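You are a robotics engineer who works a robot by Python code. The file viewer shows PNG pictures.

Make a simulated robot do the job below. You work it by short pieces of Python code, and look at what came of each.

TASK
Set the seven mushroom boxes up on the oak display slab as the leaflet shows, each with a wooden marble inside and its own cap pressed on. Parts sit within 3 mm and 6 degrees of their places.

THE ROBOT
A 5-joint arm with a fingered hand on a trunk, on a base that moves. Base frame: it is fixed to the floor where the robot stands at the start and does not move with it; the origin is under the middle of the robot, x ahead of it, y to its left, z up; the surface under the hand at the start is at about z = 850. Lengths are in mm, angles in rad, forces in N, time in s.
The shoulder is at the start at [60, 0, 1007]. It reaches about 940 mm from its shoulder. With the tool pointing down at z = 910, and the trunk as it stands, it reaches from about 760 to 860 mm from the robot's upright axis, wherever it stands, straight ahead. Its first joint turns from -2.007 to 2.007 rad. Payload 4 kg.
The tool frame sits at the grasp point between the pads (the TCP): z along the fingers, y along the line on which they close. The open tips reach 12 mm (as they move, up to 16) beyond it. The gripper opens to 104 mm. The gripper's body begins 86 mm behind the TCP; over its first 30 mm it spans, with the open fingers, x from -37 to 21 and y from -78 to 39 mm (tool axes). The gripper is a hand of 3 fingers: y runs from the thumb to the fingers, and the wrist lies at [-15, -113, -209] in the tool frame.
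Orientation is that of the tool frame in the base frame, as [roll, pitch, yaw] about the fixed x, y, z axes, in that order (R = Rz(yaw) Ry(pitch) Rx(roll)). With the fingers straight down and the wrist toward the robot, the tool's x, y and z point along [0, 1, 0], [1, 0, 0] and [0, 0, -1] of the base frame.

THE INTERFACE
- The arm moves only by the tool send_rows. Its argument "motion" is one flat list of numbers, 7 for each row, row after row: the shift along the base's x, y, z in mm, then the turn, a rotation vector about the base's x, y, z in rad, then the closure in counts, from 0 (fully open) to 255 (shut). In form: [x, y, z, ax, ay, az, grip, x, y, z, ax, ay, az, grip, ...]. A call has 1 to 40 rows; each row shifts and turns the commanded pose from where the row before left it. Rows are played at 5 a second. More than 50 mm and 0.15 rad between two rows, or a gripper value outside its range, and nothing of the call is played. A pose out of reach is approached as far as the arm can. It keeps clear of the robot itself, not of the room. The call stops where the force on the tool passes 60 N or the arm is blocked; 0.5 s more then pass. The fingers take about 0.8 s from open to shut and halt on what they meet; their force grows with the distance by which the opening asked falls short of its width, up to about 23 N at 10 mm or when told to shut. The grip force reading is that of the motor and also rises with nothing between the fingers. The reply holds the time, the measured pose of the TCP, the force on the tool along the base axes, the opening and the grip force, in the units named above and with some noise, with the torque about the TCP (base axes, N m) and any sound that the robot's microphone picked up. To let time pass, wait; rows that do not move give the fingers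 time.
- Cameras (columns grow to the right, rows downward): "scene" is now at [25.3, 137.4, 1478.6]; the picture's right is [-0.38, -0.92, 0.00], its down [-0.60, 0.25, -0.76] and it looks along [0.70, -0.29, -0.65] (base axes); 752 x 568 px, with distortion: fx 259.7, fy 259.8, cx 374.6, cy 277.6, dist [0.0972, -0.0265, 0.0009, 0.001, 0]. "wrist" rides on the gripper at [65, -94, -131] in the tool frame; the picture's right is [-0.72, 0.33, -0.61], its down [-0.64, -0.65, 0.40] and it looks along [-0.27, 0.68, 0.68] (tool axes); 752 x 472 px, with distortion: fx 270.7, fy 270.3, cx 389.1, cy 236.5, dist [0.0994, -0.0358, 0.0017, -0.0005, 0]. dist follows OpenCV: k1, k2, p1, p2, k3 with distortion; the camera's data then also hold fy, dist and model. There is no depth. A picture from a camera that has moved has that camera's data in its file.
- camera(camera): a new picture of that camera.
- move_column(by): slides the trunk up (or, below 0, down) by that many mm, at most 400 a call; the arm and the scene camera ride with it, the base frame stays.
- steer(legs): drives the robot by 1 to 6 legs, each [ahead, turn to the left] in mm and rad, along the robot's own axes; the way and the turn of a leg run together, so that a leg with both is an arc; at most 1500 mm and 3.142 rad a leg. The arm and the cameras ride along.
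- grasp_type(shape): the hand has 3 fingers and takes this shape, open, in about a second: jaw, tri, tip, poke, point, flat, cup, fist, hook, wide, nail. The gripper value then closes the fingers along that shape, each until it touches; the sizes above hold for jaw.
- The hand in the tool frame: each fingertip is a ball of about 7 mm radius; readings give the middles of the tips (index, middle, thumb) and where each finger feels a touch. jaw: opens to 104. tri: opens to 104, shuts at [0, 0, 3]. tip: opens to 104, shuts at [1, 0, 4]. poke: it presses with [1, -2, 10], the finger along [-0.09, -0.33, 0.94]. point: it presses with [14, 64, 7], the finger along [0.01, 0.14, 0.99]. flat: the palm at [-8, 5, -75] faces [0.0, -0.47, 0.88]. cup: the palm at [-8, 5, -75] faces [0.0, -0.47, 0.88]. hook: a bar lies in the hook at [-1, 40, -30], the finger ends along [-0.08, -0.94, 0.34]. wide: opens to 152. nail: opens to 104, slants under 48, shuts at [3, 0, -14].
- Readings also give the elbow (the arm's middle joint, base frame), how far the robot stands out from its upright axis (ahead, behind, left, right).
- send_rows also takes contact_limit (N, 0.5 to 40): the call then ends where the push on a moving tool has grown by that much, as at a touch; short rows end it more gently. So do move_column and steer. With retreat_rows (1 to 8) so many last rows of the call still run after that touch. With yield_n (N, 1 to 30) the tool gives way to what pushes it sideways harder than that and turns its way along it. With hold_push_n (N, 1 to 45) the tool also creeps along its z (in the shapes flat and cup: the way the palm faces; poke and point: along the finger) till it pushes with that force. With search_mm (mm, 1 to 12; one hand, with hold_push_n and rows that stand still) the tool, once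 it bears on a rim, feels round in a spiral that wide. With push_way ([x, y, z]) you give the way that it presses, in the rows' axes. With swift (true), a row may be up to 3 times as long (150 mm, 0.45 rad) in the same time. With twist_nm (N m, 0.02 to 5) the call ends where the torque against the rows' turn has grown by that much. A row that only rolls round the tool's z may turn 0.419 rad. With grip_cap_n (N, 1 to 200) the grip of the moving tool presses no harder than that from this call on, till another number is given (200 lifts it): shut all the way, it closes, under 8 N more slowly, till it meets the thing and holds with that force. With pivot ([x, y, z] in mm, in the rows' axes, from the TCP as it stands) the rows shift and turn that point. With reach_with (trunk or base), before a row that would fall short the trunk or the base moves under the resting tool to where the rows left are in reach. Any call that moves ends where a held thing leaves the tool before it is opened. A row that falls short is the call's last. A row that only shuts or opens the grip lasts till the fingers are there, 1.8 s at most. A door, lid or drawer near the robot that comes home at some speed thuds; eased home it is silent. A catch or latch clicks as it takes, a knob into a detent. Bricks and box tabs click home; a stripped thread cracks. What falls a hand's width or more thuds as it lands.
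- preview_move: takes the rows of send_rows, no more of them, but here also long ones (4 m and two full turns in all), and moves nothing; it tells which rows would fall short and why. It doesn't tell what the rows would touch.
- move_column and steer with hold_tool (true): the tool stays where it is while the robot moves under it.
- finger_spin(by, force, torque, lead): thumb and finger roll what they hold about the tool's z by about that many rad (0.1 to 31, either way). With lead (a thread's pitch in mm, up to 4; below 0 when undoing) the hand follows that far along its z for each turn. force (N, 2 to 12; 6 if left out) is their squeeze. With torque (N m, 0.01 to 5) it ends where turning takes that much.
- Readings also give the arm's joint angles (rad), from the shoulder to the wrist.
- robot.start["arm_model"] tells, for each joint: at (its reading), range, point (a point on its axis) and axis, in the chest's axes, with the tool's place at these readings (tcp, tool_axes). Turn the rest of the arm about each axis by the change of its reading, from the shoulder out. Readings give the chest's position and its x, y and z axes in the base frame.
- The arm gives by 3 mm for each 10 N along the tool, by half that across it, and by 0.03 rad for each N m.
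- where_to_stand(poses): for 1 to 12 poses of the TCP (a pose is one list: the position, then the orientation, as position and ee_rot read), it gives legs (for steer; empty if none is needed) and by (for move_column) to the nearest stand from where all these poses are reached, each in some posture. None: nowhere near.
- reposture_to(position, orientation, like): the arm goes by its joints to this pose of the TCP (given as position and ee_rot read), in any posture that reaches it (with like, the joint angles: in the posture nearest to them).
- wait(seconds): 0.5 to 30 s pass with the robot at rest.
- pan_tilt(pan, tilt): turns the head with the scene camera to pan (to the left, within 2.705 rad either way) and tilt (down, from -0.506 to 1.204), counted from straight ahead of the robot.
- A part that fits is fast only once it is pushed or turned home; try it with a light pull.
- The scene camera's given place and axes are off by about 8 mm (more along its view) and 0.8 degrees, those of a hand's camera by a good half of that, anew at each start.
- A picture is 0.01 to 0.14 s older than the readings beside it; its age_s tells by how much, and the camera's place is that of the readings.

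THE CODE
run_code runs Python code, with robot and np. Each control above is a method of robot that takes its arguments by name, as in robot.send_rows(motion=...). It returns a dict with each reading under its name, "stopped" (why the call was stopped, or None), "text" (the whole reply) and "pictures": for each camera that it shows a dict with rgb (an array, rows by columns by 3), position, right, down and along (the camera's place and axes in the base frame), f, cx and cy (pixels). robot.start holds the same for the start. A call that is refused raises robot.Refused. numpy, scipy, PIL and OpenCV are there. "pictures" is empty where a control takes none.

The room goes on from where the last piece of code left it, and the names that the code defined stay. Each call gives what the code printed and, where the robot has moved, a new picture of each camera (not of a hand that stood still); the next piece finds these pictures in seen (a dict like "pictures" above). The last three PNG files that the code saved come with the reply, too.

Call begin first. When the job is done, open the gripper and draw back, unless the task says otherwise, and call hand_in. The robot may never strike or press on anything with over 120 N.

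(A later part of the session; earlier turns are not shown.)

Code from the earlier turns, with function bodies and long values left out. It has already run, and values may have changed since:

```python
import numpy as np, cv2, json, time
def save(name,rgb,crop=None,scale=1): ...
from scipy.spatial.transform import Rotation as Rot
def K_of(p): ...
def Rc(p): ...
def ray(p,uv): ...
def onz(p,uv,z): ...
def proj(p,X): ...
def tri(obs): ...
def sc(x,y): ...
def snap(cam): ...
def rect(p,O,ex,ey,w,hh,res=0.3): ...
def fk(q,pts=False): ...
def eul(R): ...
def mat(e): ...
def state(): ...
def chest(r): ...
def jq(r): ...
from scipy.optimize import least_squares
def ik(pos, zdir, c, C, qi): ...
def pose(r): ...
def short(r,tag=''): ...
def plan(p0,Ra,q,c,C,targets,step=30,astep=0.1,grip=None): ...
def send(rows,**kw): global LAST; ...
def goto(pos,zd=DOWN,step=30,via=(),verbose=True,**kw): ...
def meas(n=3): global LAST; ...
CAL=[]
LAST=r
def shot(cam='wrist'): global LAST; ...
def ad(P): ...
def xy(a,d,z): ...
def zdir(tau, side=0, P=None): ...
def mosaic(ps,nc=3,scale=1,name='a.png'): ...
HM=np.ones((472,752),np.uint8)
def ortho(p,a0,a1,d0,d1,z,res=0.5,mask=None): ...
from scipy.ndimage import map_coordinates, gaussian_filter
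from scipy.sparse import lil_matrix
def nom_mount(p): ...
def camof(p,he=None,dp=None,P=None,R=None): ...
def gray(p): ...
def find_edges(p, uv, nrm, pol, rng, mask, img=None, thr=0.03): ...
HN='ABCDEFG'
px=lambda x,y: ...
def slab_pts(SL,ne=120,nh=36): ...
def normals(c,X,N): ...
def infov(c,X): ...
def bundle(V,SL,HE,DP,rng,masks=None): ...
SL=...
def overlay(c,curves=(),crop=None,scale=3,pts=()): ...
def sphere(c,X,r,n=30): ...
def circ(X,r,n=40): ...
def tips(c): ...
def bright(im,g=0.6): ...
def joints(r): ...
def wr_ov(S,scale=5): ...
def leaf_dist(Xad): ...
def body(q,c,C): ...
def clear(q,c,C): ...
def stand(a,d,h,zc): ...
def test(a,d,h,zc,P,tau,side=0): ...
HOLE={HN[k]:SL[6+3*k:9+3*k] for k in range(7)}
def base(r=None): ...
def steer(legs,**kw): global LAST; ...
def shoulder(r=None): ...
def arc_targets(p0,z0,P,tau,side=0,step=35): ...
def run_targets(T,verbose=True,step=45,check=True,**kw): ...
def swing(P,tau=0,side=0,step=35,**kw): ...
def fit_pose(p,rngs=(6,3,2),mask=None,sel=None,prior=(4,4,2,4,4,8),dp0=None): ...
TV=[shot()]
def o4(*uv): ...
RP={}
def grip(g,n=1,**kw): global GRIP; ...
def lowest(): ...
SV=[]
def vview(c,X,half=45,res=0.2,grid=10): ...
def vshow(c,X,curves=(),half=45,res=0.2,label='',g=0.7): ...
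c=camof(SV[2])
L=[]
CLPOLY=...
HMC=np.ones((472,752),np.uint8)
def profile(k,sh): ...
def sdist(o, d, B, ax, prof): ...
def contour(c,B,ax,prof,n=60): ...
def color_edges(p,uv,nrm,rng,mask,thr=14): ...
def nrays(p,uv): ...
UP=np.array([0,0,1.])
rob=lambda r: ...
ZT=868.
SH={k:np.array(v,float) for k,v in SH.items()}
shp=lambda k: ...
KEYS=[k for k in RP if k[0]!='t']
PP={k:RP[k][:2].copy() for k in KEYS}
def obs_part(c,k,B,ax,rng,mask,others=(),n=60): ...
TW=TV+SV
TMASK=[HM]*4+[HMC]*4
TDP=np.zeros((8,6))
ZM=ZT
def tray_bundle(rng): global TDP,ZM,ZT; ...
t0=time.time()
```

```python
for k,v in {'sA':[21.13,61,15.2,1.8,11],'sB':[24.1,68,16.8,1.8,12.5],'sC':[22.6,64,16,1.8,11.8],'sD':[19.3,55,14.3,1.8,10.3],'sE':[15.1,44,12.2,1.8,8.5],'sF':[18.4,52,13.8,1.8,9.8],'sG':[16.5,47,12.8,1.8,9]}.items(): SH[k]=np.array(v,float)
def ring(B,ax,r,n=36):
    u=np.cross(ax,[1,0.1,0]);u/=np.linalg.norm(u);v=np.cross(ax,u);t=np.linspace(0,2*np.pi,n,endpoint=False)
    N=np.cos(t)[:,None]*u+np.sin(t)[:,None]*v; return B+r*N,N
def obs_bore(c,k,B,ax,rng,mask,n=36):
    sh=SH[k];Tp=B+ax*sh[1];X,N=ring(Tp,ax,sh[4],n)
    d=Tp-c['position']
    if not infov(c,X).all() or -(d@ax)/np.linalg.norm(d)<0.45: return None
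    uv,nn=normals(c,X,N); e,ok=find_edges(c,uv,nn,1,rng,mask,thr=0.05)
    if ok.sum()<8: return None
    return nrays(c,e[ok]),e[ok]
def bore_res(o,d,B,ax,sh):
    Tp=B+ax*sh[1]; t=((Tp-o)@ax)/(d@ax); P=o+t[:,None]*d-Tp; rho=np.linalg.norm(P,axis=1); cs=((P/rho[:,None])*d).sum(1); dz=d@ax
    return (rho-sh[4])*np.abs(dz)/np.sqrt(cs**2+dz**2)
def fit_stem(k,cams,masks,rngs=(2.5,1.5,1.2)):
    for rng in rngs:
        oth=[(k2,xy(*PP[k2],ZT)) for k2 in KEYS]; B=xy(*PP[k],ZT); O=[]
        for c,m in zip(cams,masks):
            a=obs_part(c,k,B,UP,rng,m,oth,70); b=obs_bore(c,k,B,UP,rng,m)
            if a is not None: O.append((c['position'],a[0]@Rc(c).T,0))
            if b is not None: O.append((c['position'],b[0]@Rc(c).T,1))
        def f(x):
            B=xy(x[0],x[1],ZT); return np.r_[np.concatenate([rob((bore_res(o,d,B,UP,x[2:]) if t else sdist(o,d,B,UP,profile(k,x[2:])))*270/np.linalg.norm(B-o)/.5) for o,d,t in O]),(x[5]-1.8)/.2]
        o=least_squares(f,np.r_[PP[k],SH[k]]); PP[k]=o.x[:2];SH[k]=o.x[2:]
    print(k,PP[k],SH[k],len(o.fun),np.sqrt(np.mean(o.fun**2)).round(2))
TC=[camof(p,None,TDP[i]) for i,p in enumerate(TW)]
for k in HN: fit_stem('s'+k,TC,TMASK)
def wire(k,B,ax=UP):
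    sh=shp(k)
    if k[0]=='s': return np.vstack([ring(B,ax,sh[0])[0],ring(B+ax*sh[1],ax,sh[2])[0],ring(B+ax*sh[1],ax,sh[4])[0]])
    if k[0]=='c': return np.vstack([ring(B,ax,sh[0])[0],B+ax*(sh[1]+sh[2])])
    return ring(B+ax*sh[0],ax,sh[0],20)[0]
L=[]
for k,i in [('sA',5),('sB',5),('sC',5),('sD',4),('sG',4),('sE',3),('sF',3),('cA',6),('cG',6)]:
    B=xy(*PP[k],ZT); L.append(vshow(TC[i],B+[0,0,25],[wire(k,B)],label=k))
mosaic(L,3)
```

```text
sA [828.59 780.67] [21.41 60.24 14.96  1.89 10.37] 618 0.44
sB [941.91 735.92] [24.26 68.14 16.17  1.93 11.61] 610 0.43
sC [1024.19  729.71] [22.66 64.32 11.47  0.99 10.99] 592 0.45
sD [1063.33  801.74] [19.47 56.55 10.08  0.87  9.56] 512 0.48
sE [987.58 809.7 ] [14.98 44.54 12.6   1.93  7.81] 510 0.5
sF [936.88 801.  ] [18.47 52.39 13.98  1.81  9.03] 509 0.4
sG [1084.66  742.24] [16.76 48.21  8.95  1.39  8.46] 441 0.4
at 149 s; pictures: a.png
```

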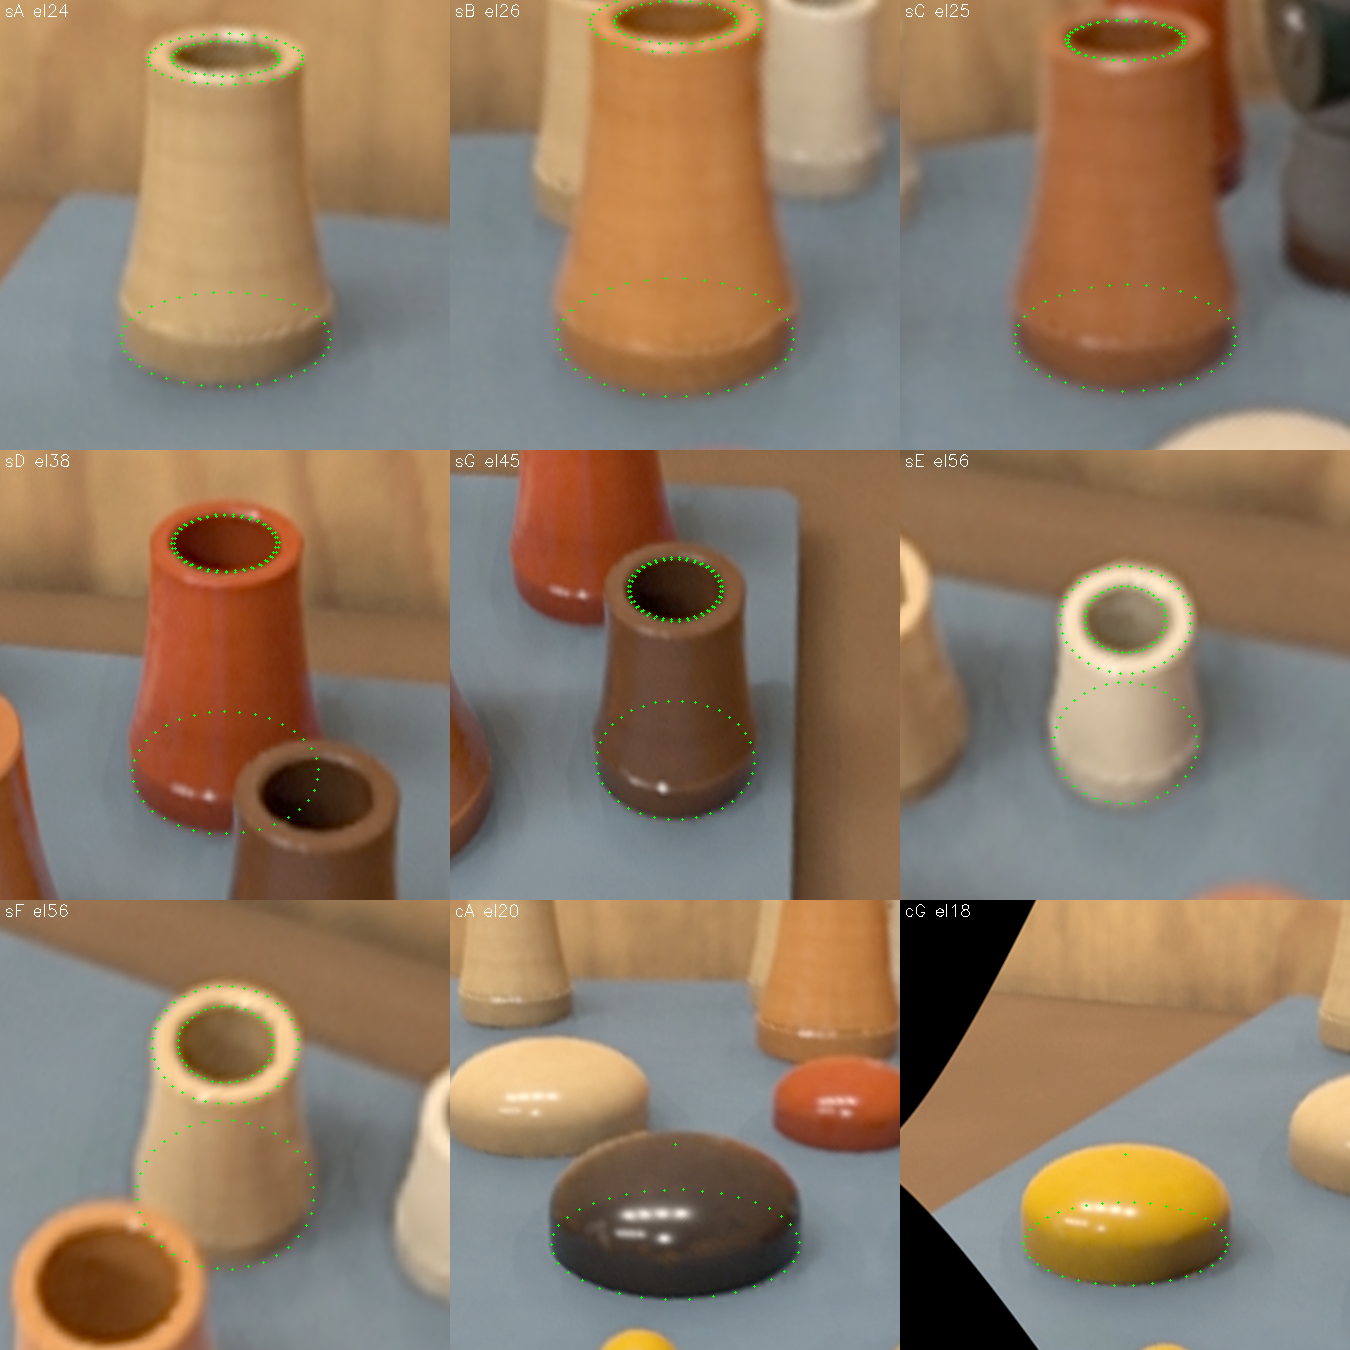

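```python
for k,Rf,H in zip('EGFDACB',np.arange(15,24.1,1.5),range(44,69,4)):
    Rb=7.8+(Rf-15)/9*3.8; SH['s'+k]=np.array([Rf+.15,H+.2,Rb+4.6,1.9,Rb])
swing(xy(980,600,1080),0,0)
FT={};FI={}
for shape in ['tri','tip','nail','jaw']:
    grip(0); LAST=robot.grasp_type(shape=shape); FT[shape]=[]; FI[shape]={}
    print(shape)
    for g in [0,40,70,100,120,140,160,180,200,215,230,245]:
        r=grip(g,2); FT[shape].append((g,r['opening'],np.array(r['fingertips']),r['grip_force'])); print(g,r['opening'],r['fingertips'],r['grip_force'])
        FI[shape][g]=snap('wrist')['rgb']
grip(0)
mosaic([bright(FI[sh_][g][180:420,290:530]) for sh_ in ['jaw','tri','tip','nail'] for g in (100,140,180,215)],4,1.6)
```

```text
[cl 283] ad[981.3, 598.0, 1079.7] t 150.9 pos [883.7, -734.6, 1079.7] rot [-3.134, -0.002, 1.753] F [0.6, -0.2, 0.4] open 0.1 gf 22.3   []
tri
0 102.1 [[8.0, 58.8, 3.4], [-9.2, 58.7, 3.9], [-0.3, -58.8, 1.4]] 0.0
40 88.0 [[8.9, 50.3, 3.9], [-8.6, 49.5, 4.0], [-0.4, -49.2, 4.1]] 0.0
70 75.8 [[9.3, 44.7, 3.5], [-9.1, 43.5, 4.6], [-0.5, -44.6, 2.9]] 0.2
100 62.9 [[9.3, 39.6, 4.2], [-8.9, 38.4, 3.3], [-0.2, -39.2, 2.5]] 0.0
120 54.7 [[9.2, 35.9, 4.0], [-9.6, 34.4, 4.2], [0.0, -34.8, 3.1]] 0.1
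140 46.0 [[9.6, 31.0, 3.4], [-9.3, 29.1, 3.3], [0.0, -31.0, 3.1]] 0.0
160 38.9 [[8.5, 25.9, 3.6], [-8.8, 26.8, 3.5], [0.3, -26.3, 2.6]] 0.1
180 29.3 [[9.2, 21.5, 3.9], [-9.5, 22.0, 3.7], [0.3, -21.6, 3.6]] 0.1
200 19.7 [[8.9, 17.7, 4.4], [-8.2, 18.1, 4.1], [0.1, -16.3, 3.1]] 0.1
215 15.5 [[8.9, 14.3, 4.0], [-9.1, 15.0, 4.4], [-0.3, -14.7, 3.0]] 0.1
230 12.0 [[8.3, 10.6, 2.9], [-8.9, 11.1, 3.1], [1.5, -9.2, 1.1]] 6.7
245 5.3 [[8.2, 6.9, 3.4], [-8.3, 7.0, 3.0], [1.0, -3.8, 0.9]] 0.1
tip
0 97.6 [[-0.5, 58.0, 1.3], [-9.6, -4.7, -46.6], [0.2, -60.4, 2.0]] 0.1
40 88.2 [[-0.3, 49.8, 3.5], [-9.6, -4.7, -46.6], [-0.5, -52.1, 2.5]] 0.0
70 78.8 [[-0.1, 44.5, 4.0], [-9.6, -4.7, -46.6], [-0.5, -45.6, 3.3]] 0.1
100 65.1 [[-0.1, 38.6, 4.2], [-9.6, -4.7, -46.6], [0.0, -39.5, 3.3]] 0.1
120 54.4 [[-0.3, 34.2, 3.9], [-9.6, -4.7, -46.6], [-0.3, -35.0, 3.4]] 0.1
140 47.5 [[0.3, 29.9, 3.7], [-9.6, -4.7, -46.6], [-0.2, -30.6, 2.7]] 0.1
160 39.3 [[-0.2, 26.6, 4.2], [-9.6, -4.7, -46.6], [0.4, -26.8, 3.1]] 0.0
180 31.1 [[-0.5, 22.1, 3.5], [-9.6, -4.7, -46.6], [-0.2, -21.8, 1.7]] 0.1
200 22.8 [[-0.3, 16.7, 2.4], [-9.6, -4.7, -46.6], [-0.9, -17.9, 2.3]] 0.1
215 16.9 [[0.9, 14.8, 4.3], [-9.6, -4.7, -46.6], [0.2, -15.7, 2.9]] 0.0
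230 9.0 [[1.6, 11.6, 4.0], [-9.6, -4.7, -46.6], [-0.4, -13.3, 3.5]] 0.0
245 4.7 [[0.9, 7.0, 2.6], [-8.7, -4.3, -48.0], [0.4, -6.7, 1.7]] 0.2
nail
0 102.9 [[-0.3, 56.7, 3.2], [-8.7, -3.7, -46.9], [-0.3, -58.8, 1.8]] 0.1
40 85.4 [[0.0, 50.3, 3.7], [-8.7, -3.7, -46.9], [0.2, -51.9, 2.5]] 0.1
70 73.9 [[-0.4, 45.0, 3.8], [-8.7, -3.7, -46.9], [0.4, -45.0, 2.6]] 0.1
100 63.3 [[0.0, 39.9, -1.8], [-9.1, -3.8, -48.8], [-0.4, -38.9, -3.3]] 0.1
120 55.2 [[-0.7, 35.2, -7.9], [-9.2, -3.7, -47.4], [0.0, -34.9, -10.3]] 0.1
140 48.8 [[1.2, 30.9, -13.4], [-9.2, -3.7, -47.4], [1.1, -31.1, -14.2]] 0.1
160 39.2 [[2.4, 25.2, -14.1], [-9.6, -4.2, -47.9], [1.1, -26.8, -14.9]] 0.0
180 30.1 [[1.9, 20.4, -14.4], [-8.6, -3.6, -47.3], [1.9, -22.5, -15.1]] 0.0
200 22.8 [[2.9, 18.3, -13.4], [-8.4, -4.0, -47.8], [2.8, -18.8, -14.9]] 0.1
215 16.0 [[3.2, 13.0, -14.3], [-8.4, -4.0, -47.8], [3.1, -15.6, -15.9]] 0.0
230 9.1 [[3.0, 10.9, -14.5], [-8.4, -4.0, -47.8], [3.6, -11.6, -16.4]] 0.0
245 3.5 [[3.4, 9.6, -12.7], [-7.9, -4.2, -48.3], [1.8, -8.7, -15.7]] 0.0
jaw
0 96.8 [[5.7, 57.3, 3.4], [-10.9, 58.9, 4.1], [0.3, -59.1, 1.0]] 0.0
40 86.6 [[5.7, 50.1, 3.6], [-10.9, 51.1, 4.2], [-0.1, -51.4, 3.1]] 0.1
70 75.3 [[6.7, 45.0, 3.6], [-10.9, 45.1, 4.3], [-0.2, -46.1, 2.4]] 0.0
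100 63.5 [[6.2, 38.1, 3.3], [-10.9, 39.4, 3.9], [0.2, -39.7, 3.5]] 0.1
120 53.9 [[5.8, 33.5, 4.5], [-11.6, 34.1, 4.2], [0.3, -34.9, 3.3]] 0.0
140 46.6 [[6.3, 29.9, 3.6], [-11.4, 30.8, 4.4], [0.5, -30.5, 2.9]] 0.1
160 38.6 [[5.7, 25.8, 3.8], [-11.3, 27.2, 4.3], [0.2, -26.7, 3.2]] 0.1
180 30.0 [[6.6, 21.0, 3.2], [-11.3, 22.9, 4.2], [-0.9, -22.3, 2.3]] 0.0
200 22.1 [[5.7, 18.1, 3.6], [-10.9, 18.4, 3.8], [-0.3, -16.7, 2.9]] 0.0
215 17.8 [[5.4, 14.0, 2.5], [-10.4, 15.2, 4.4], [-0.6, -13.9, 1.8]] 0.1
230 10.4 [[6.5, 12.1, 3.7], [-11.0, 12.2, 4.3], [0.2, -9.3, 2.2]] 0.0
245 4.6 [[5.5, 6.7, 3.4], [-10.9, 7.7, 2.9], [-1.1, -6.5, 1.6]] 0.0
at 222 s; pictures: scene, wrist, a.png
```

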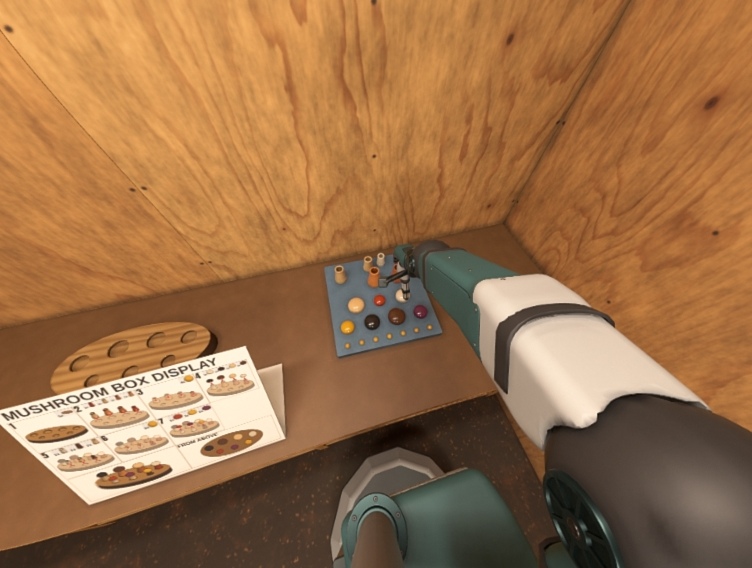

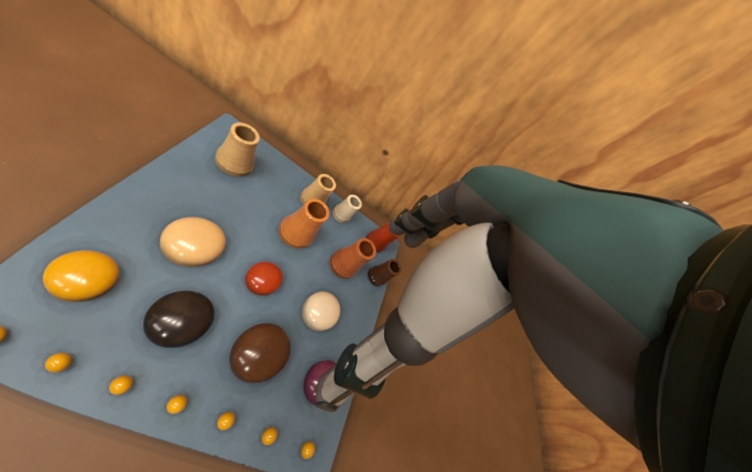

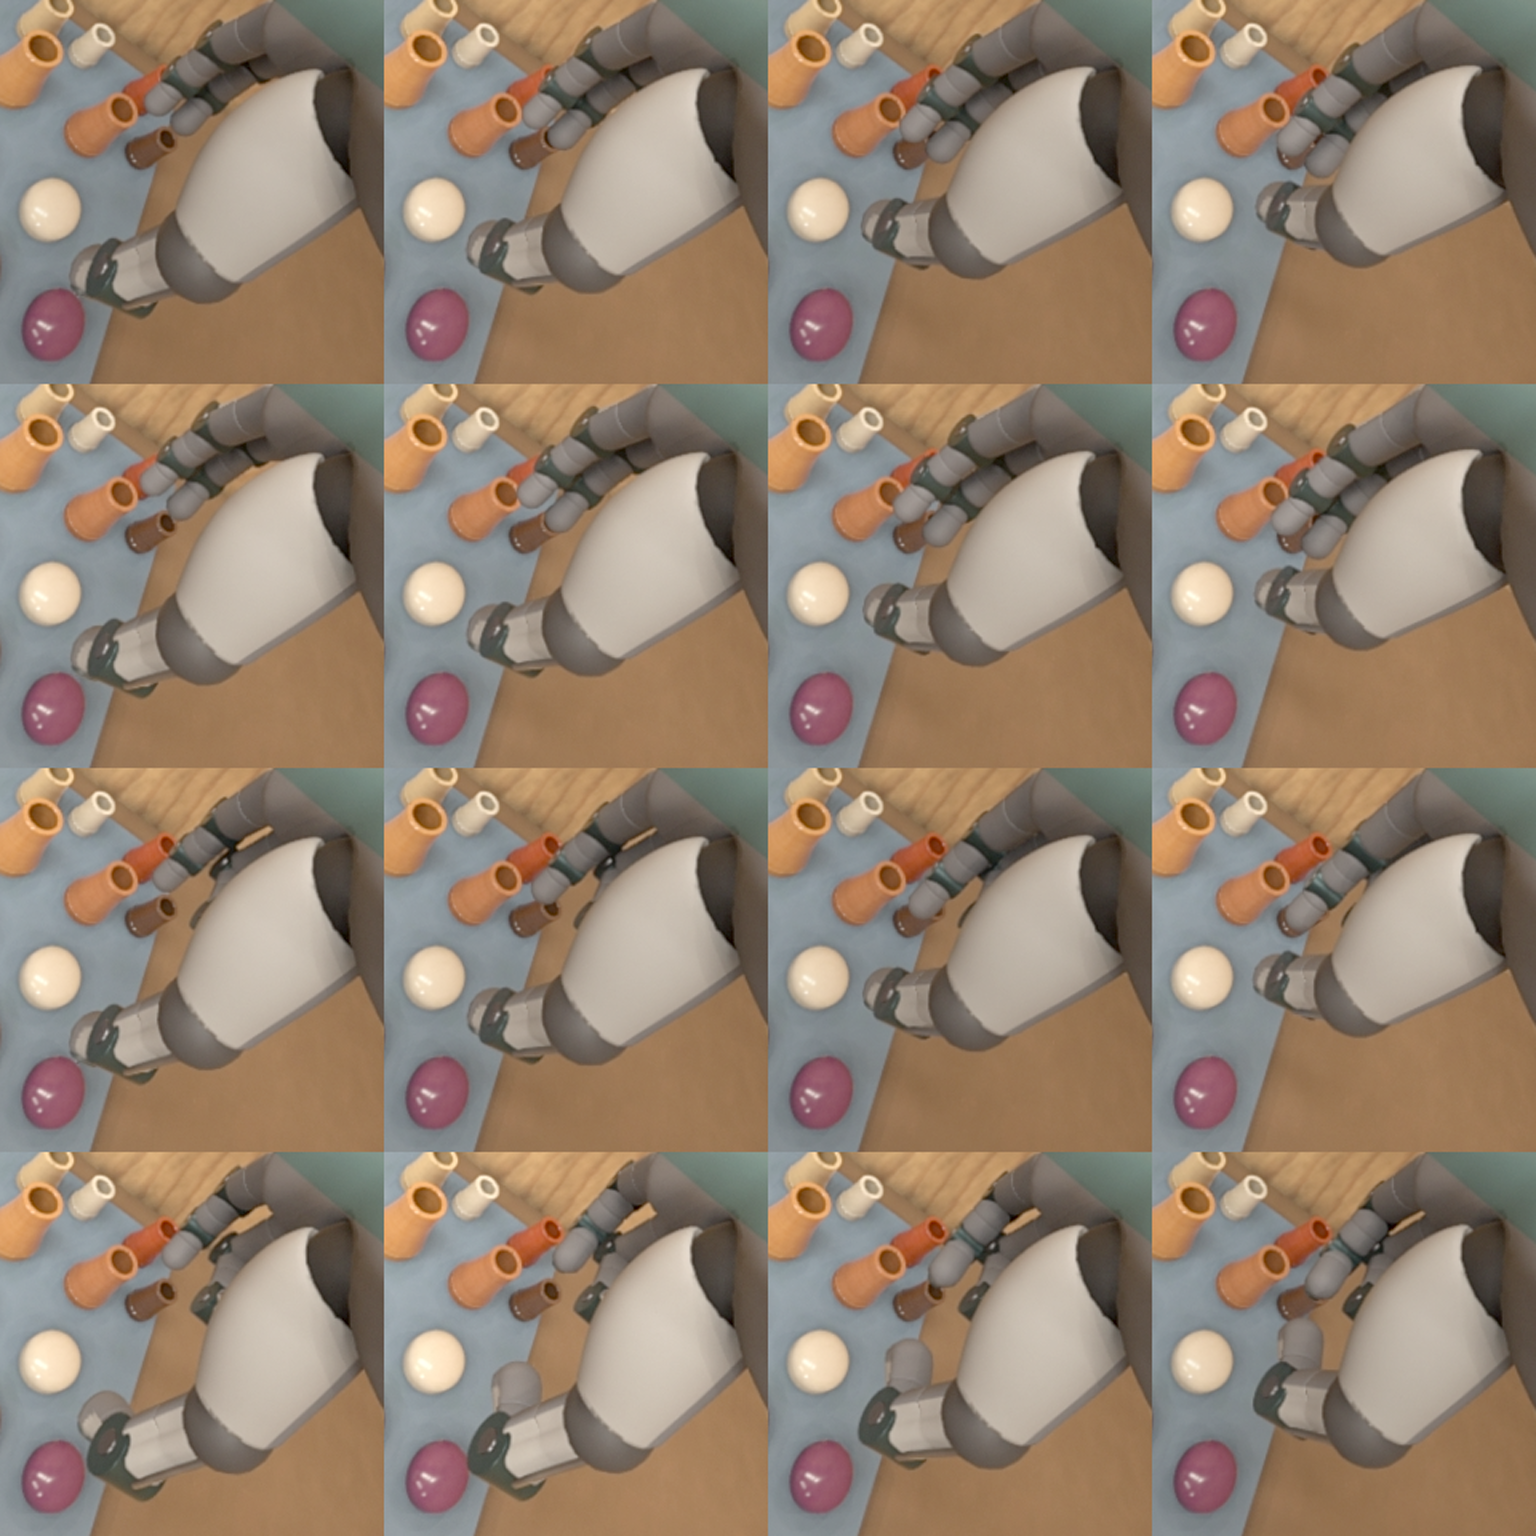

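```python
ZH=886.
def best_stand(P,tau,side=0,opts=((-np.pi/2,-15),(-0.7,15),(0,30))):
    out=[]
    for h,d in opts:
      best=None
      for zc in (1206,1306,1406,1460):
       for a in range(-450,500,50):
        t=test(a,d,h,zc,P,tau,side)
        if t and t[2][2]>0.5 and (best is None or t[0]>best[0]): best=(round(t[0]),t[1],a,zc)
      out.append(best)
    return out
t0=time.time()
for k,taus in zip('ABCDEFG',[(0,),(0,),(0,),(0,6),(0,),(0,8,12,16),(0,8,12,16)]):
  P=xy(HOLE[k][0],HOLE[k][1],ZH+SH['s'+k][1]-8)
  for tau in taus: print(k,tau,best_stand(P,tau))
print(time.time()-t0)
```

```text
A 0 [(103, 'wrist', -350, 1206), (118, 'wrist', -400, 1206), (125, 'wrist', -400, 1206)]
B 0 [(39, 'fore', -200, 1306), (62, 'fore', -300, 1306), (70, 'fore', -300, 1306)]
C 0 [(31, 'fore', 300, 1406), (43, 'fore', 450, 1460), (46, 'fore', 450, 1406)]
D 0 [(16, 'fore', 450, 1406), (25, 'fore', 450, 1460), (25, 'wrist', 450, 1460)]
D 6 [(35, 'fore', 350, 1406), (47, 'fore', 450, 1460), (49, 'fore', 450, 1460)]
E 0 [(52, 'roll', -400, 1206), (64, 'roll', -450, 1206), (69, 'roll', -450, 1206)]
F 0 [(-21, 'wrist', -300, 1206), (-10, 'wrist', -350, 1306), (-4, 'wrist', -350, 1306)]
F 8 [(5, 'wrist', 400, 1306), (6, 'cam', 450, 1460), (9, 'fore', -300, 1306)]
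F 12 [(18, 'cam', 350, 1406), (18, 'wrist', 350, 1206), (18, 'fore', -200, 1306)]
F 16 [(29, 'fore', 200, 1406), (30, 'wrist', 250, 1306), (30, 'wrist', 300, 1460)]
G 0 [(-24, 'fore', -200, 1206), (-19, 'fore', -250, 1306), (-15, 'wrist', -200, 1306)]
G 8 [(4, 'wrist', 450, 1460), (5, 'fore', -150, 1406), (6, 'wrist', -100, 1460)]
G 12 [(17, 'fore', 450, 1406), (20, 'wrist', 450, 1460), (19, 'wrist', 450, 1206)]
G 16 [(28, 'fore', 300, 1406), (34, 'fore', 400, 1306), (33, 'wrist', 400, 1306)]
70.75186276435852
at 222 s; pictures: none, as the robot has not moved
```

```python
CT=dict(CAL[0]); CT.pop('g',None)
def toolcam():
    return camof(CT,None,None,np.zeros(3),np.eye(3))
BODYPOLY=np.array([(752,218),(690,195),(560,172),(500,160),(470,163),(452,182),(455,222),(430,240),(412,265),(402,290),(425,322),(508,318),(535,368),(590,425),(635,455),(640,472),(752,472)])
def handmask(ft,grow=1.0):
    c=toolcam(); m=np.ones((472,752),np.uint8); cv2.fillPoly(m,[BODYPOLY.astype(np.int32)],0)
    def hull(*S):
        uv=np.vstack([proj(c,sphere(c,X,r+grow,24)) for X,r in S]); cv2.fillConvexPoly(m,cv2.convexHull(np.round(uv).astype(np.int32)),0)
    ft=np.array(ft,float)
    for t in ft[:2]:
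        if t[2]<-30: continue
        k1=t+[0,3,-20]; k2=np.array([t[0]*.6-3,0.55*t[1]+24,-42]); hull((t,7),(k1,9)); hull((k1,9),(k2,10)); hull((k2,10),((-3,33,-75),13))
    t=ft[2]; k1=t+[0,-2,-20]; k2=np.array([-2,0.55*t[1]-27,-52]); hull((t,7.5),(k1,9)); hull((k1+[0,0,0],12)); hull((k1,9),(k2,11)); hull((k2,13),((-5,-48,-85),17))
    return m
L=[]
for sh_ in ['tri','tip']:
  for g in (70,140,180,215):
    ft=[f for f in FT[sh_] if f[0]==g][0][2]; m=handmask(ft); im=cv2.resize(bright(FI[sh_][g][180:420,290:530]),None,fx=1.6,fy=1.6); mm=cv2.resize(m[180:420,290:530],None,fx=1.6,fy=1.6,interpolation=cv2.INTER_NEAREST)
    cv2.drawContours(im,cv2.findContours(1-mm,cv2.RETR_LIST,cv2.CHAIN_APPROX_NONE)[0],-1,(0,255,0),1); L.append(im)
mosaic(L,4)
def polar(ang,rad,z):
    c,C=chest(LAST); sh=shoulder(); v=C@np.array([np.cos(ang),np.sin(ang),0])*rad; return np.array([sh[0]+v[0],sh[1]+v[1],z])
def turn_to(h,tol=0.006):
    e=h-base()[2]
    if abs(e)>tol: steer([[0,e]])
LAST=robot.grasp_type(shape='tri'); GRIP=0
swing(polar(np.pi/2,600,1200)); swing(polar(np.pi/4,600,1230))
turn_to(0); robot.pan_tilt(pan=-0.2,tilt=0.85)
```

```text
[cl 291] ad[907.0, 585.8, 1202.5] t 226.9 pos [848.1, -668.3, 1202.5] rot [3.14, 0.0, 1.876] F [0.5, 0.2, -1.1] open 97.4 gf 0.0   []
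[cl 329] ad[1332.3, 418.9, 1229.4] t 231.1 pos [828.0, -1124.7, 1229.4] rot [-3.137, -0.003, 1.094] F [0.0, 0.0, 0.2] open 97.4 gf 0.1   []
steer [[0.0, 1.569]] -> [843.747, -12.567, -0.031]  [604.2, -253.4, 1229.8] 235.3
at 237 s; pictures: scene, wrist, a.png
```

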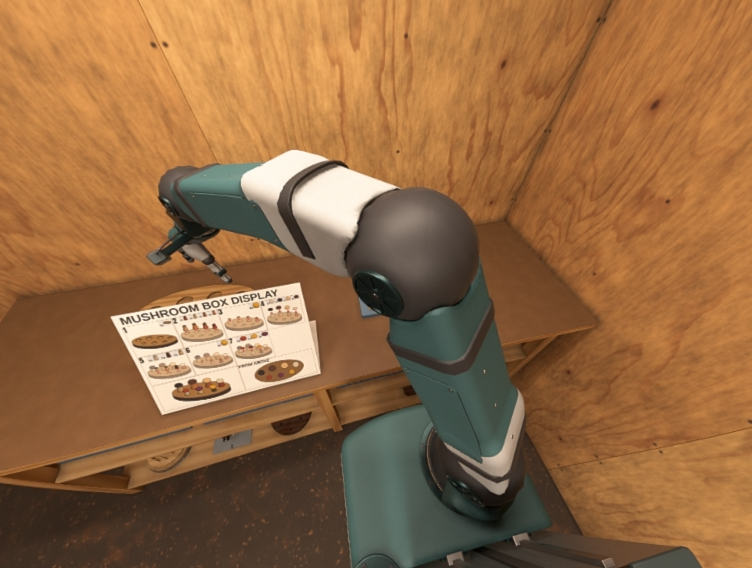

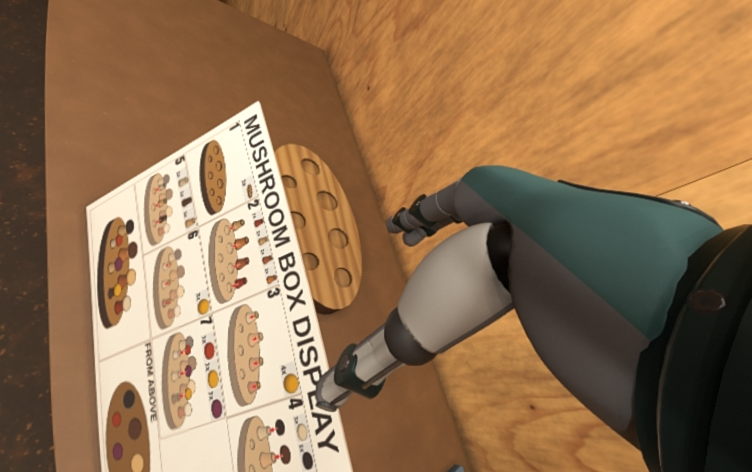

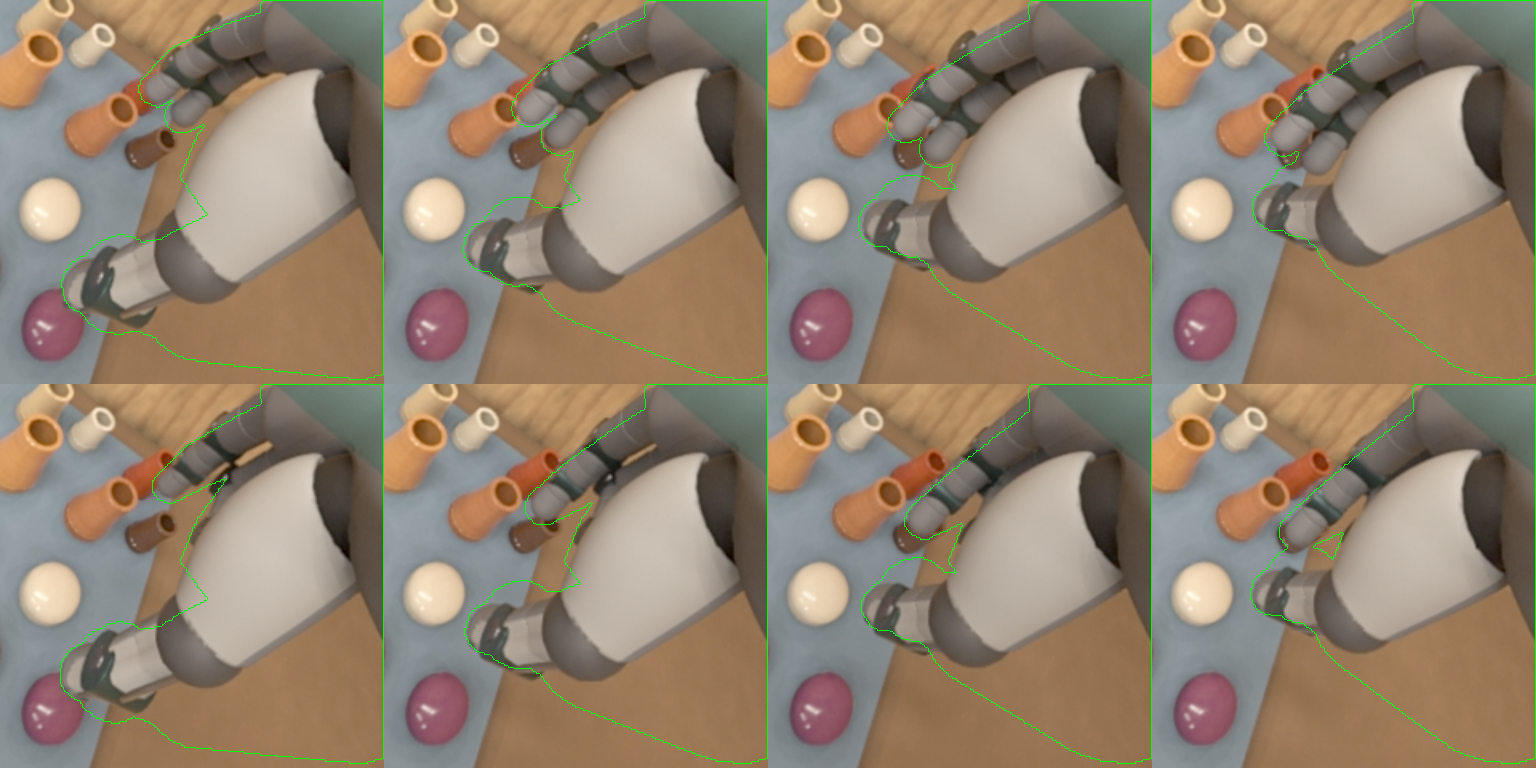

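```python
def handmask(ft,grow=0.7):
    c=toolcam(); m=np.ones((472,752),np.uint8); cv2.fillPoly(m,[BODYPOLY.astype(np.int32)],0)
    def hull(*S):
        uv=np.vstack([proj(c,sphere(c,X,r+grow,24)) for X,r in S]); cv2.fillConvexPoly(m,cv2.convexHull(np.round(uv).astype(np.int32)),0)
    ft=np.array(ft,float)
    for t in ft[:2]:
        if t[2]<-30: continue
        k1=t+[0,4,-20]; k2=np.array([t[0]*.8-1,0.6*t[1]+25,-42]); hull((t,7),(k1,9)); hull((k1,9),(k2,11)); hull((k2,11),((-3,33,-75),13))
    t=ft[2]; k1=t+[0,-5,-19]; k2=np.array([-2,0.55*t[1]-25,-50]); hull((t,7.5),(k1,9)); hull((k1,10.5)); hull((k1,9),(k2,9)); hull((k2,11),((-3,-38,-80),15))
    return m
ST={k:(xy(*PP[k],ZM if k[0]=='m' else ZT),UP.copy()) for k in KEYS}   # parts at rest: base centre, axis
HELD=None   # (key, base centre in tool, axis in tool)
def occluders(c,skip=None):
    O=[(k,B,ax) for k,(B,ax) in ST.items() if k!=skip]
    if HELD is not None and HELD[0]!=skip: O.append((HELD[0],c['P']+c['R']@HELD[1],c['R']@HELD[2]))
    return O
def unocc(c,dw,dist,O,marg):
    keep=np.ones(len(dw),bool); o=c['position']; md=dw.mean(0)
    for k2,B2,ax2 in O:
        pr=profile(k2,shp(k2)); M=B2+ax2*pr[1].max()/2; D=np.linalg.norm(M-o)
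        if np.all(D>dist): continue
        keep&=(sdist(o,dw,B2,ax2,pr)>marg*D/270)|(D>dist)
    return keep
def part_obs(c,k,B,ax,rng,mask,O,n=60,bore=True):
    out=[]; o=c['position']; pr=profile(k,shp(k)); dist=np.linalg.norm(B+ax*pr[1].max()/2-o); Rm=Rc(c)
    ct=contour(c,B,ax,pr,n)
    if ct is None: return out
    e,ok=color_edges(c,ct[0],ct[1],rng,mask)
    if k[0]=='s':
        dw=nrays(c,ct[0])@Rm.T
        ok&=bore_res(o,dw,B,ax,SH[k])*270/dist>rng+2.2     # not where the bore's edge is in the search range
        if B[2]<892 and B[2]>880:   # foot sunk in a seat
            t=(893.4-o[2])/dw[:,2]; ok&=np.linalg.norm((o+t[:,None]*dw-B)[:,:2],axis=1)>1e9*0+0
    if ok.sum()>=4:
        d=nrays(c,e[ok]); kp=unocc(c,d@Rm.T,dist,O,rng+1)
        if kp.sum()>=4: out.append((0,d[kp],e[ok][kp]))
    if k[0]=='s' and bore:
        b=obs_bore(c,k,B,ax,min(rng,3),mask)
        if b is not None:
            kp=unocc(c,b[0]@Rm.T,dist,O,rng+1)
            if kp.sum()>=6: out.append((1,b[0][kp],b[1][kp]))
    return out
def part_res(o,Rm,k,B,ax,ob):
    s_=270/np.linalg.norm(B-o)/.5
    return np.concatenate([rob((bore_res(o,d@Rm.T,B,ax,SH[k]) if t else sdist(o,d@Rm.T,B,ax,profile(k,shp(k))))*s_) for t,d,e in ob])
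DPL=np.zeros(6)
def locate(p,rngs=(4,2.5,1.5),skip=(),dp0=None,prior=(3,3,1.0,3,3,5),maxd=480):
    global DPL
    dp=np.zeros(6) if dp0 is None else dp0.copy(); mask=handmask(p['m']['fingertips']); p['mask']=mask
    X,N,idx=slab_pts(SL,200,48); useslab=ad(p['m']['position'])[0]<640
    for rng in rngs:
        c=camof(p,None,dp); OB=[]; pts=[]
        for k,(B,ax) in ST.items():
            if k in skip or np.linalg.norm(B-c['position'])>maxd or (useslab and (ad(B)[0]>640 or k[0]=='s')): continue
            ob=part_obs(c,k,B,ax,rng,mask,occluders(c,k),30)
            if ob: OB.append((k,B,ax,ob)); pts+=[e for _,_,e in ob]
        if useslab:
            uv,n=normals(c,X,N); e,ok=find_edges(p,uv,n,1,rng,mask); ok&=infov(c,X)
            for j,h_ in enumerate(HN):
                if 's'+h_ in ST and ad(ST['s'+h_][0])[0]<640: ok&=idx!=j
            dw=X-c['position'];dist=np.linalg.norm(dw,axis=1);dw/=dist[:,None]
            ok&=unocc(c,dw,dist+100,[o_ for o_ in occluders(c) if ad(o_[1])[0]<700],rng+2); pts.append(e[ok])
        def f(d):
            c=camof(p,None,d); Rm=Rc(c); res=[part_res(c['position'],Rm,k,B,ax,ob) for k,B,ax,ob in OB]
            if useslab: res.append(rob(((proj(c,X[ok])-e[ok])*n[ok]).sum(1)/0.6))
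            return np.r_[np.concatenate(res+[np.zeros(0)])*0.6,d/np.array(prior)]
        o=least_squares(f,dp,max_nfev=15); dp=o.x
    c=camof(p,None,dp); c['dp']=dp; c['pts']=np.vstack(pts) if pts else np.zeros((0,2)); c['q']=(len(o.fun)-6,round(float(np.sqrt(np.mean(o.fun**2))/.6),2)); DPL=dp
    c['sd']=np.sqrt(np.diag(np.linalg.inv(o.jac.T@o.jac)))[:3]
    return c
def fit_part(c,k,B,ax,sig=(5,5,.5,.01,.01),rngs=(4,2.5,1.5),n=90):
    B0=B.copy();ax0=ax.copy();x=np.zeros(5); O=occluders(c,k); o=c['position'];Rm=Rc(c)
    get=lambda x:(B0+x[:3],Rot.from_rotvec([x[3]/100,x[4]/100,0]).apply(ax0))
    sg=np.array(sig,float)*[1,1,1,100,100]
    for rng in rngs:
        B,ax=get(x); ob=part_obs(c,k,B,ax,rng,c['mask'],O,n)
        if not ob: return B0,ax0,(0,9),np.zeros((0,2))
        s_=least_squares(lambda x:np.r_[part_res(o,Rm,k,*get(x),ob)*.6,x/sg],x,max_nfev=20); x=s_.x
    B,ax=get(x); return B,ax,(len(s_.fun)-5,round(float(np.sqrt(np.mean(s_.fun**2))/.6),2)),np.vstack([e for _,_,e in ob])
def view(c,curves=(),pts=None,crop=(230,170,500,440),scale=3,g=0.65):
    q=dict(c);q['rgb']=bright(c['rgb'],g); im=overlay(q,curves,crop,scale)
    if pts is not None:
        for u in (pts-crop[:2]+.5)*scale-.5: cv2.circle(im,(int(round(u[0])),int(round(u[1]))),1,(255,0,0),-1)
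    return im
def g_for(w): return int(np.clip(round(255*(1-w/105.)),0,255))
k='sA'; B=ST[k][0]; top=B[2]+SH[k][1]
swing(polar(0,600,1200)); GRIP=g_for(2*SH[k][2]+22)
swing(B*[1,1,0]+[0,0,top+45])
t0=time.time(); c=locate(shot()); print(c['dp'],c['q'],c['sd'],time.time()-t0)
Bf,ax,q,pts=fit_part(c,k,B,UP); print(ad(Bf),ad(B),q,'tcp',ad(c['P']))
save('a.png',view(c,[wire(k,Bf)],np.vstack([c['pts'],pts]),(100,150,560,472),3))
```

```text
[cl 87] ad[873.4, 648.1, 1200.5] t 243.3 pos [896.1, -616.3, 1200.5] rot [-3.139, 0.0, 1.836] F [0.4, -0.3, 0.1] open 97.4 gf 0.2   []
[cl 209] ad[827.8, 781.4, 976.7] t 245.9 pos [1007.5, -529.9, 976.7] rot [3.138, 0.0, 1.91] F [0.0, 0.8, -0.4] open 50.7 gf 0.0   []
[ 1.26  1.63 -1.25  0.47 -0.29  0.93] (212, 0.46) [0.34 0.23 0.47] 2.323303461074829
[828.54 780.52 870.43] [828.59 780.67 870.01] (113, 0.62) tcp [827.91 781.98 975.15]
at 246 s; pictures: scene, wrist, a.png
```

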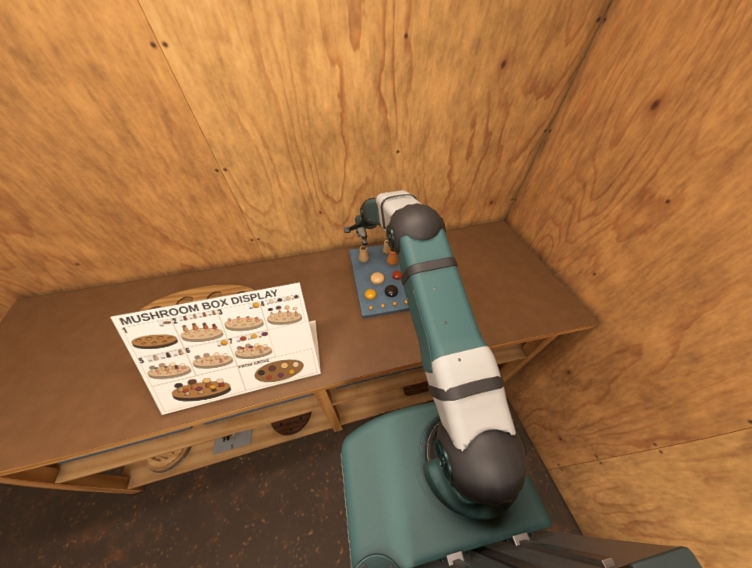

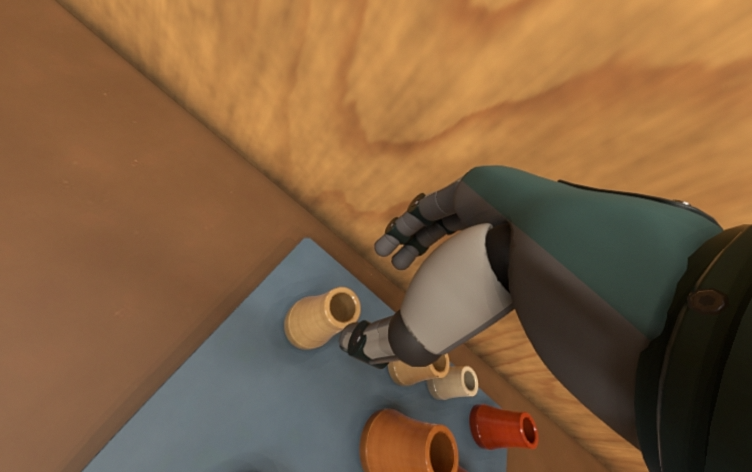

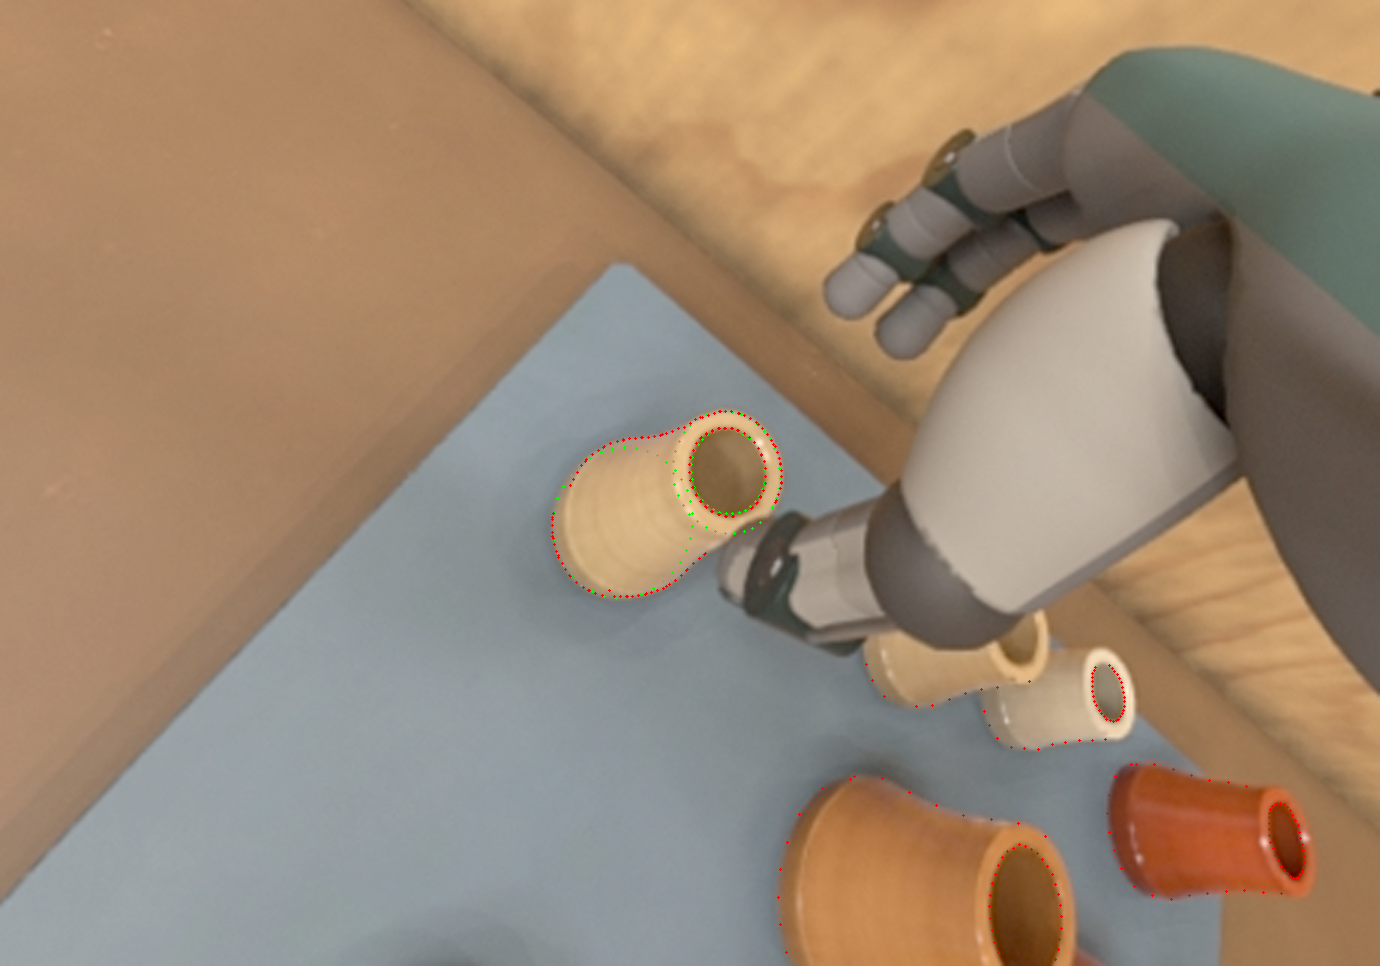

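```python
def move_true(c,P,tau=0,side=0,step=15,**kw):
    # straight move of the TCP to the true point P, given the located camera c of the last reading
    Pm=np.array(P,float)-c['dp'][:3]; return run_targets([(Pm,zdir(tau,side,Pm))],step=step,**kw)
def radial(P):
    u=np.array(P,float)-shoulder();u[2]=0;return u/np.linalg.norm(u)
def look(**kw):
    c=locate(shot(),**kw); print('  look tcp',ad(c['P']).round(1).tolist(),'dp',c['dp'].round(1).tolist(),c['q'],'sd',c['sd'].round(1).tolist(),'F',LAST['mean force']); return c
def extra(r): return [l for l in r['text'].split('\n') if l.split(':')[0] not in ('t','position','ee_rot','wrist_force','mean force','wrist_torque','opening','grip_force','shape','joint angles','elbow','trunk travel left (down, up)','robot x, y, heading','stands out','chest position','chest axes','head pan, tilt')]
G=B*[1,1,0]+[0,0,top-10]-radial(B)*1.0
move_true(c,G,contact_limit=4)
c=look(); Bf,ax,q,pts=fit_part(c,k,B,UP); print(ad(Bf),q,'err',ad(G-c['P']))
v1=view(c,[wire(k,Bf)],pts,(270,190,470,400),4)
if np.linalg.norm((G-c['P'])[:2])>0.8: move_true(c,G); c=look()
r=grip(255,3,grip_cap_n=8); short(r); print(extra(r))
c=look(skip=(k,)); Bf,ax,q,pts=fit_part(c,k,B,UP,sig=(4,4,1,.05,.05)); print(ad(Bf),ad(ax),q)
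save('a.png',np.hstack([v1,view(c,[wire(k,Bf,ax)],pts,(270,190,470,400),4)]))
```

```text
[cl 206] ad[827.2, 779.8, 919.0] t 249.0 pos [1005.8, -529.9, 919.0] rot [3.138, 0.0, 1.91] F [-0.4, 0.4, -0.3] open 50.7 gf 0.0   []
  look tcp [827.0, 779.9, 918.7] dp [-0.1, 0.2, -0.6, -0.8, -0.0, 1.0] (144, 0.47) sd [0.3, 0.2, 0.4] F [0.19, -0.06, 0.06]
[828.36 780.66 870.42] (79, 0.56) err [ 1.65 -0.25  1.52]
[cl 205] ad[829.1, 779.0, 922.3] t 249.9 pos [1005.6, -532.0, 922.3] rot [-3.137, 0.001, 1.909] F [0.0, -0.7, 0.2] open 50.7 gf 0.2   []
  look tcp [828.7, 779.4, 920.5] dp [0.2, 0.5, -1.7, 0.1, -0.2, 0.3] (153, 0.53) sd [0.3, 0.2, 0.4] F [-0.09, 0.29, 0.02]
 t 252.4 pos [1005.6, -531.6, 922.5] rot [-3.135, 0.001, 1.909] F [0.07, 0.02, -0.14] open 24.3 gf 8.2   ['touch: [[7.1, 13.3, 4.5], [-6.7, 12.1, 4.6], [-0.8, -16.3, 2.8]]']
['fingertips: [[7.9, 17.2, 3.7], [-8.5, 17.5, 3.6], [0.2, -20.7, 3.0]]', 'touch: [[7.1, 13.3, 4.5], [-6.7, 12.1, 4.6], [-0.8, -16.3, 2.8]]', "joints allow a turn about the tool's z of: [0.0, 0.0]"]
  look tcp [827.9, 779.2, 921.4] dp [-0.2, 0.8, -1.1, 0.6, -0.4, 0.8] (110, 0.47) sd [0.7, 0.6, 0.6] F [-0.11, -0.56, 0.22]
[832.12 782.12 870.11] [-0.06 -0.05  1.  ] (49, 0.79)
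at 253 s; pictures: scene, wrist, a.png
```

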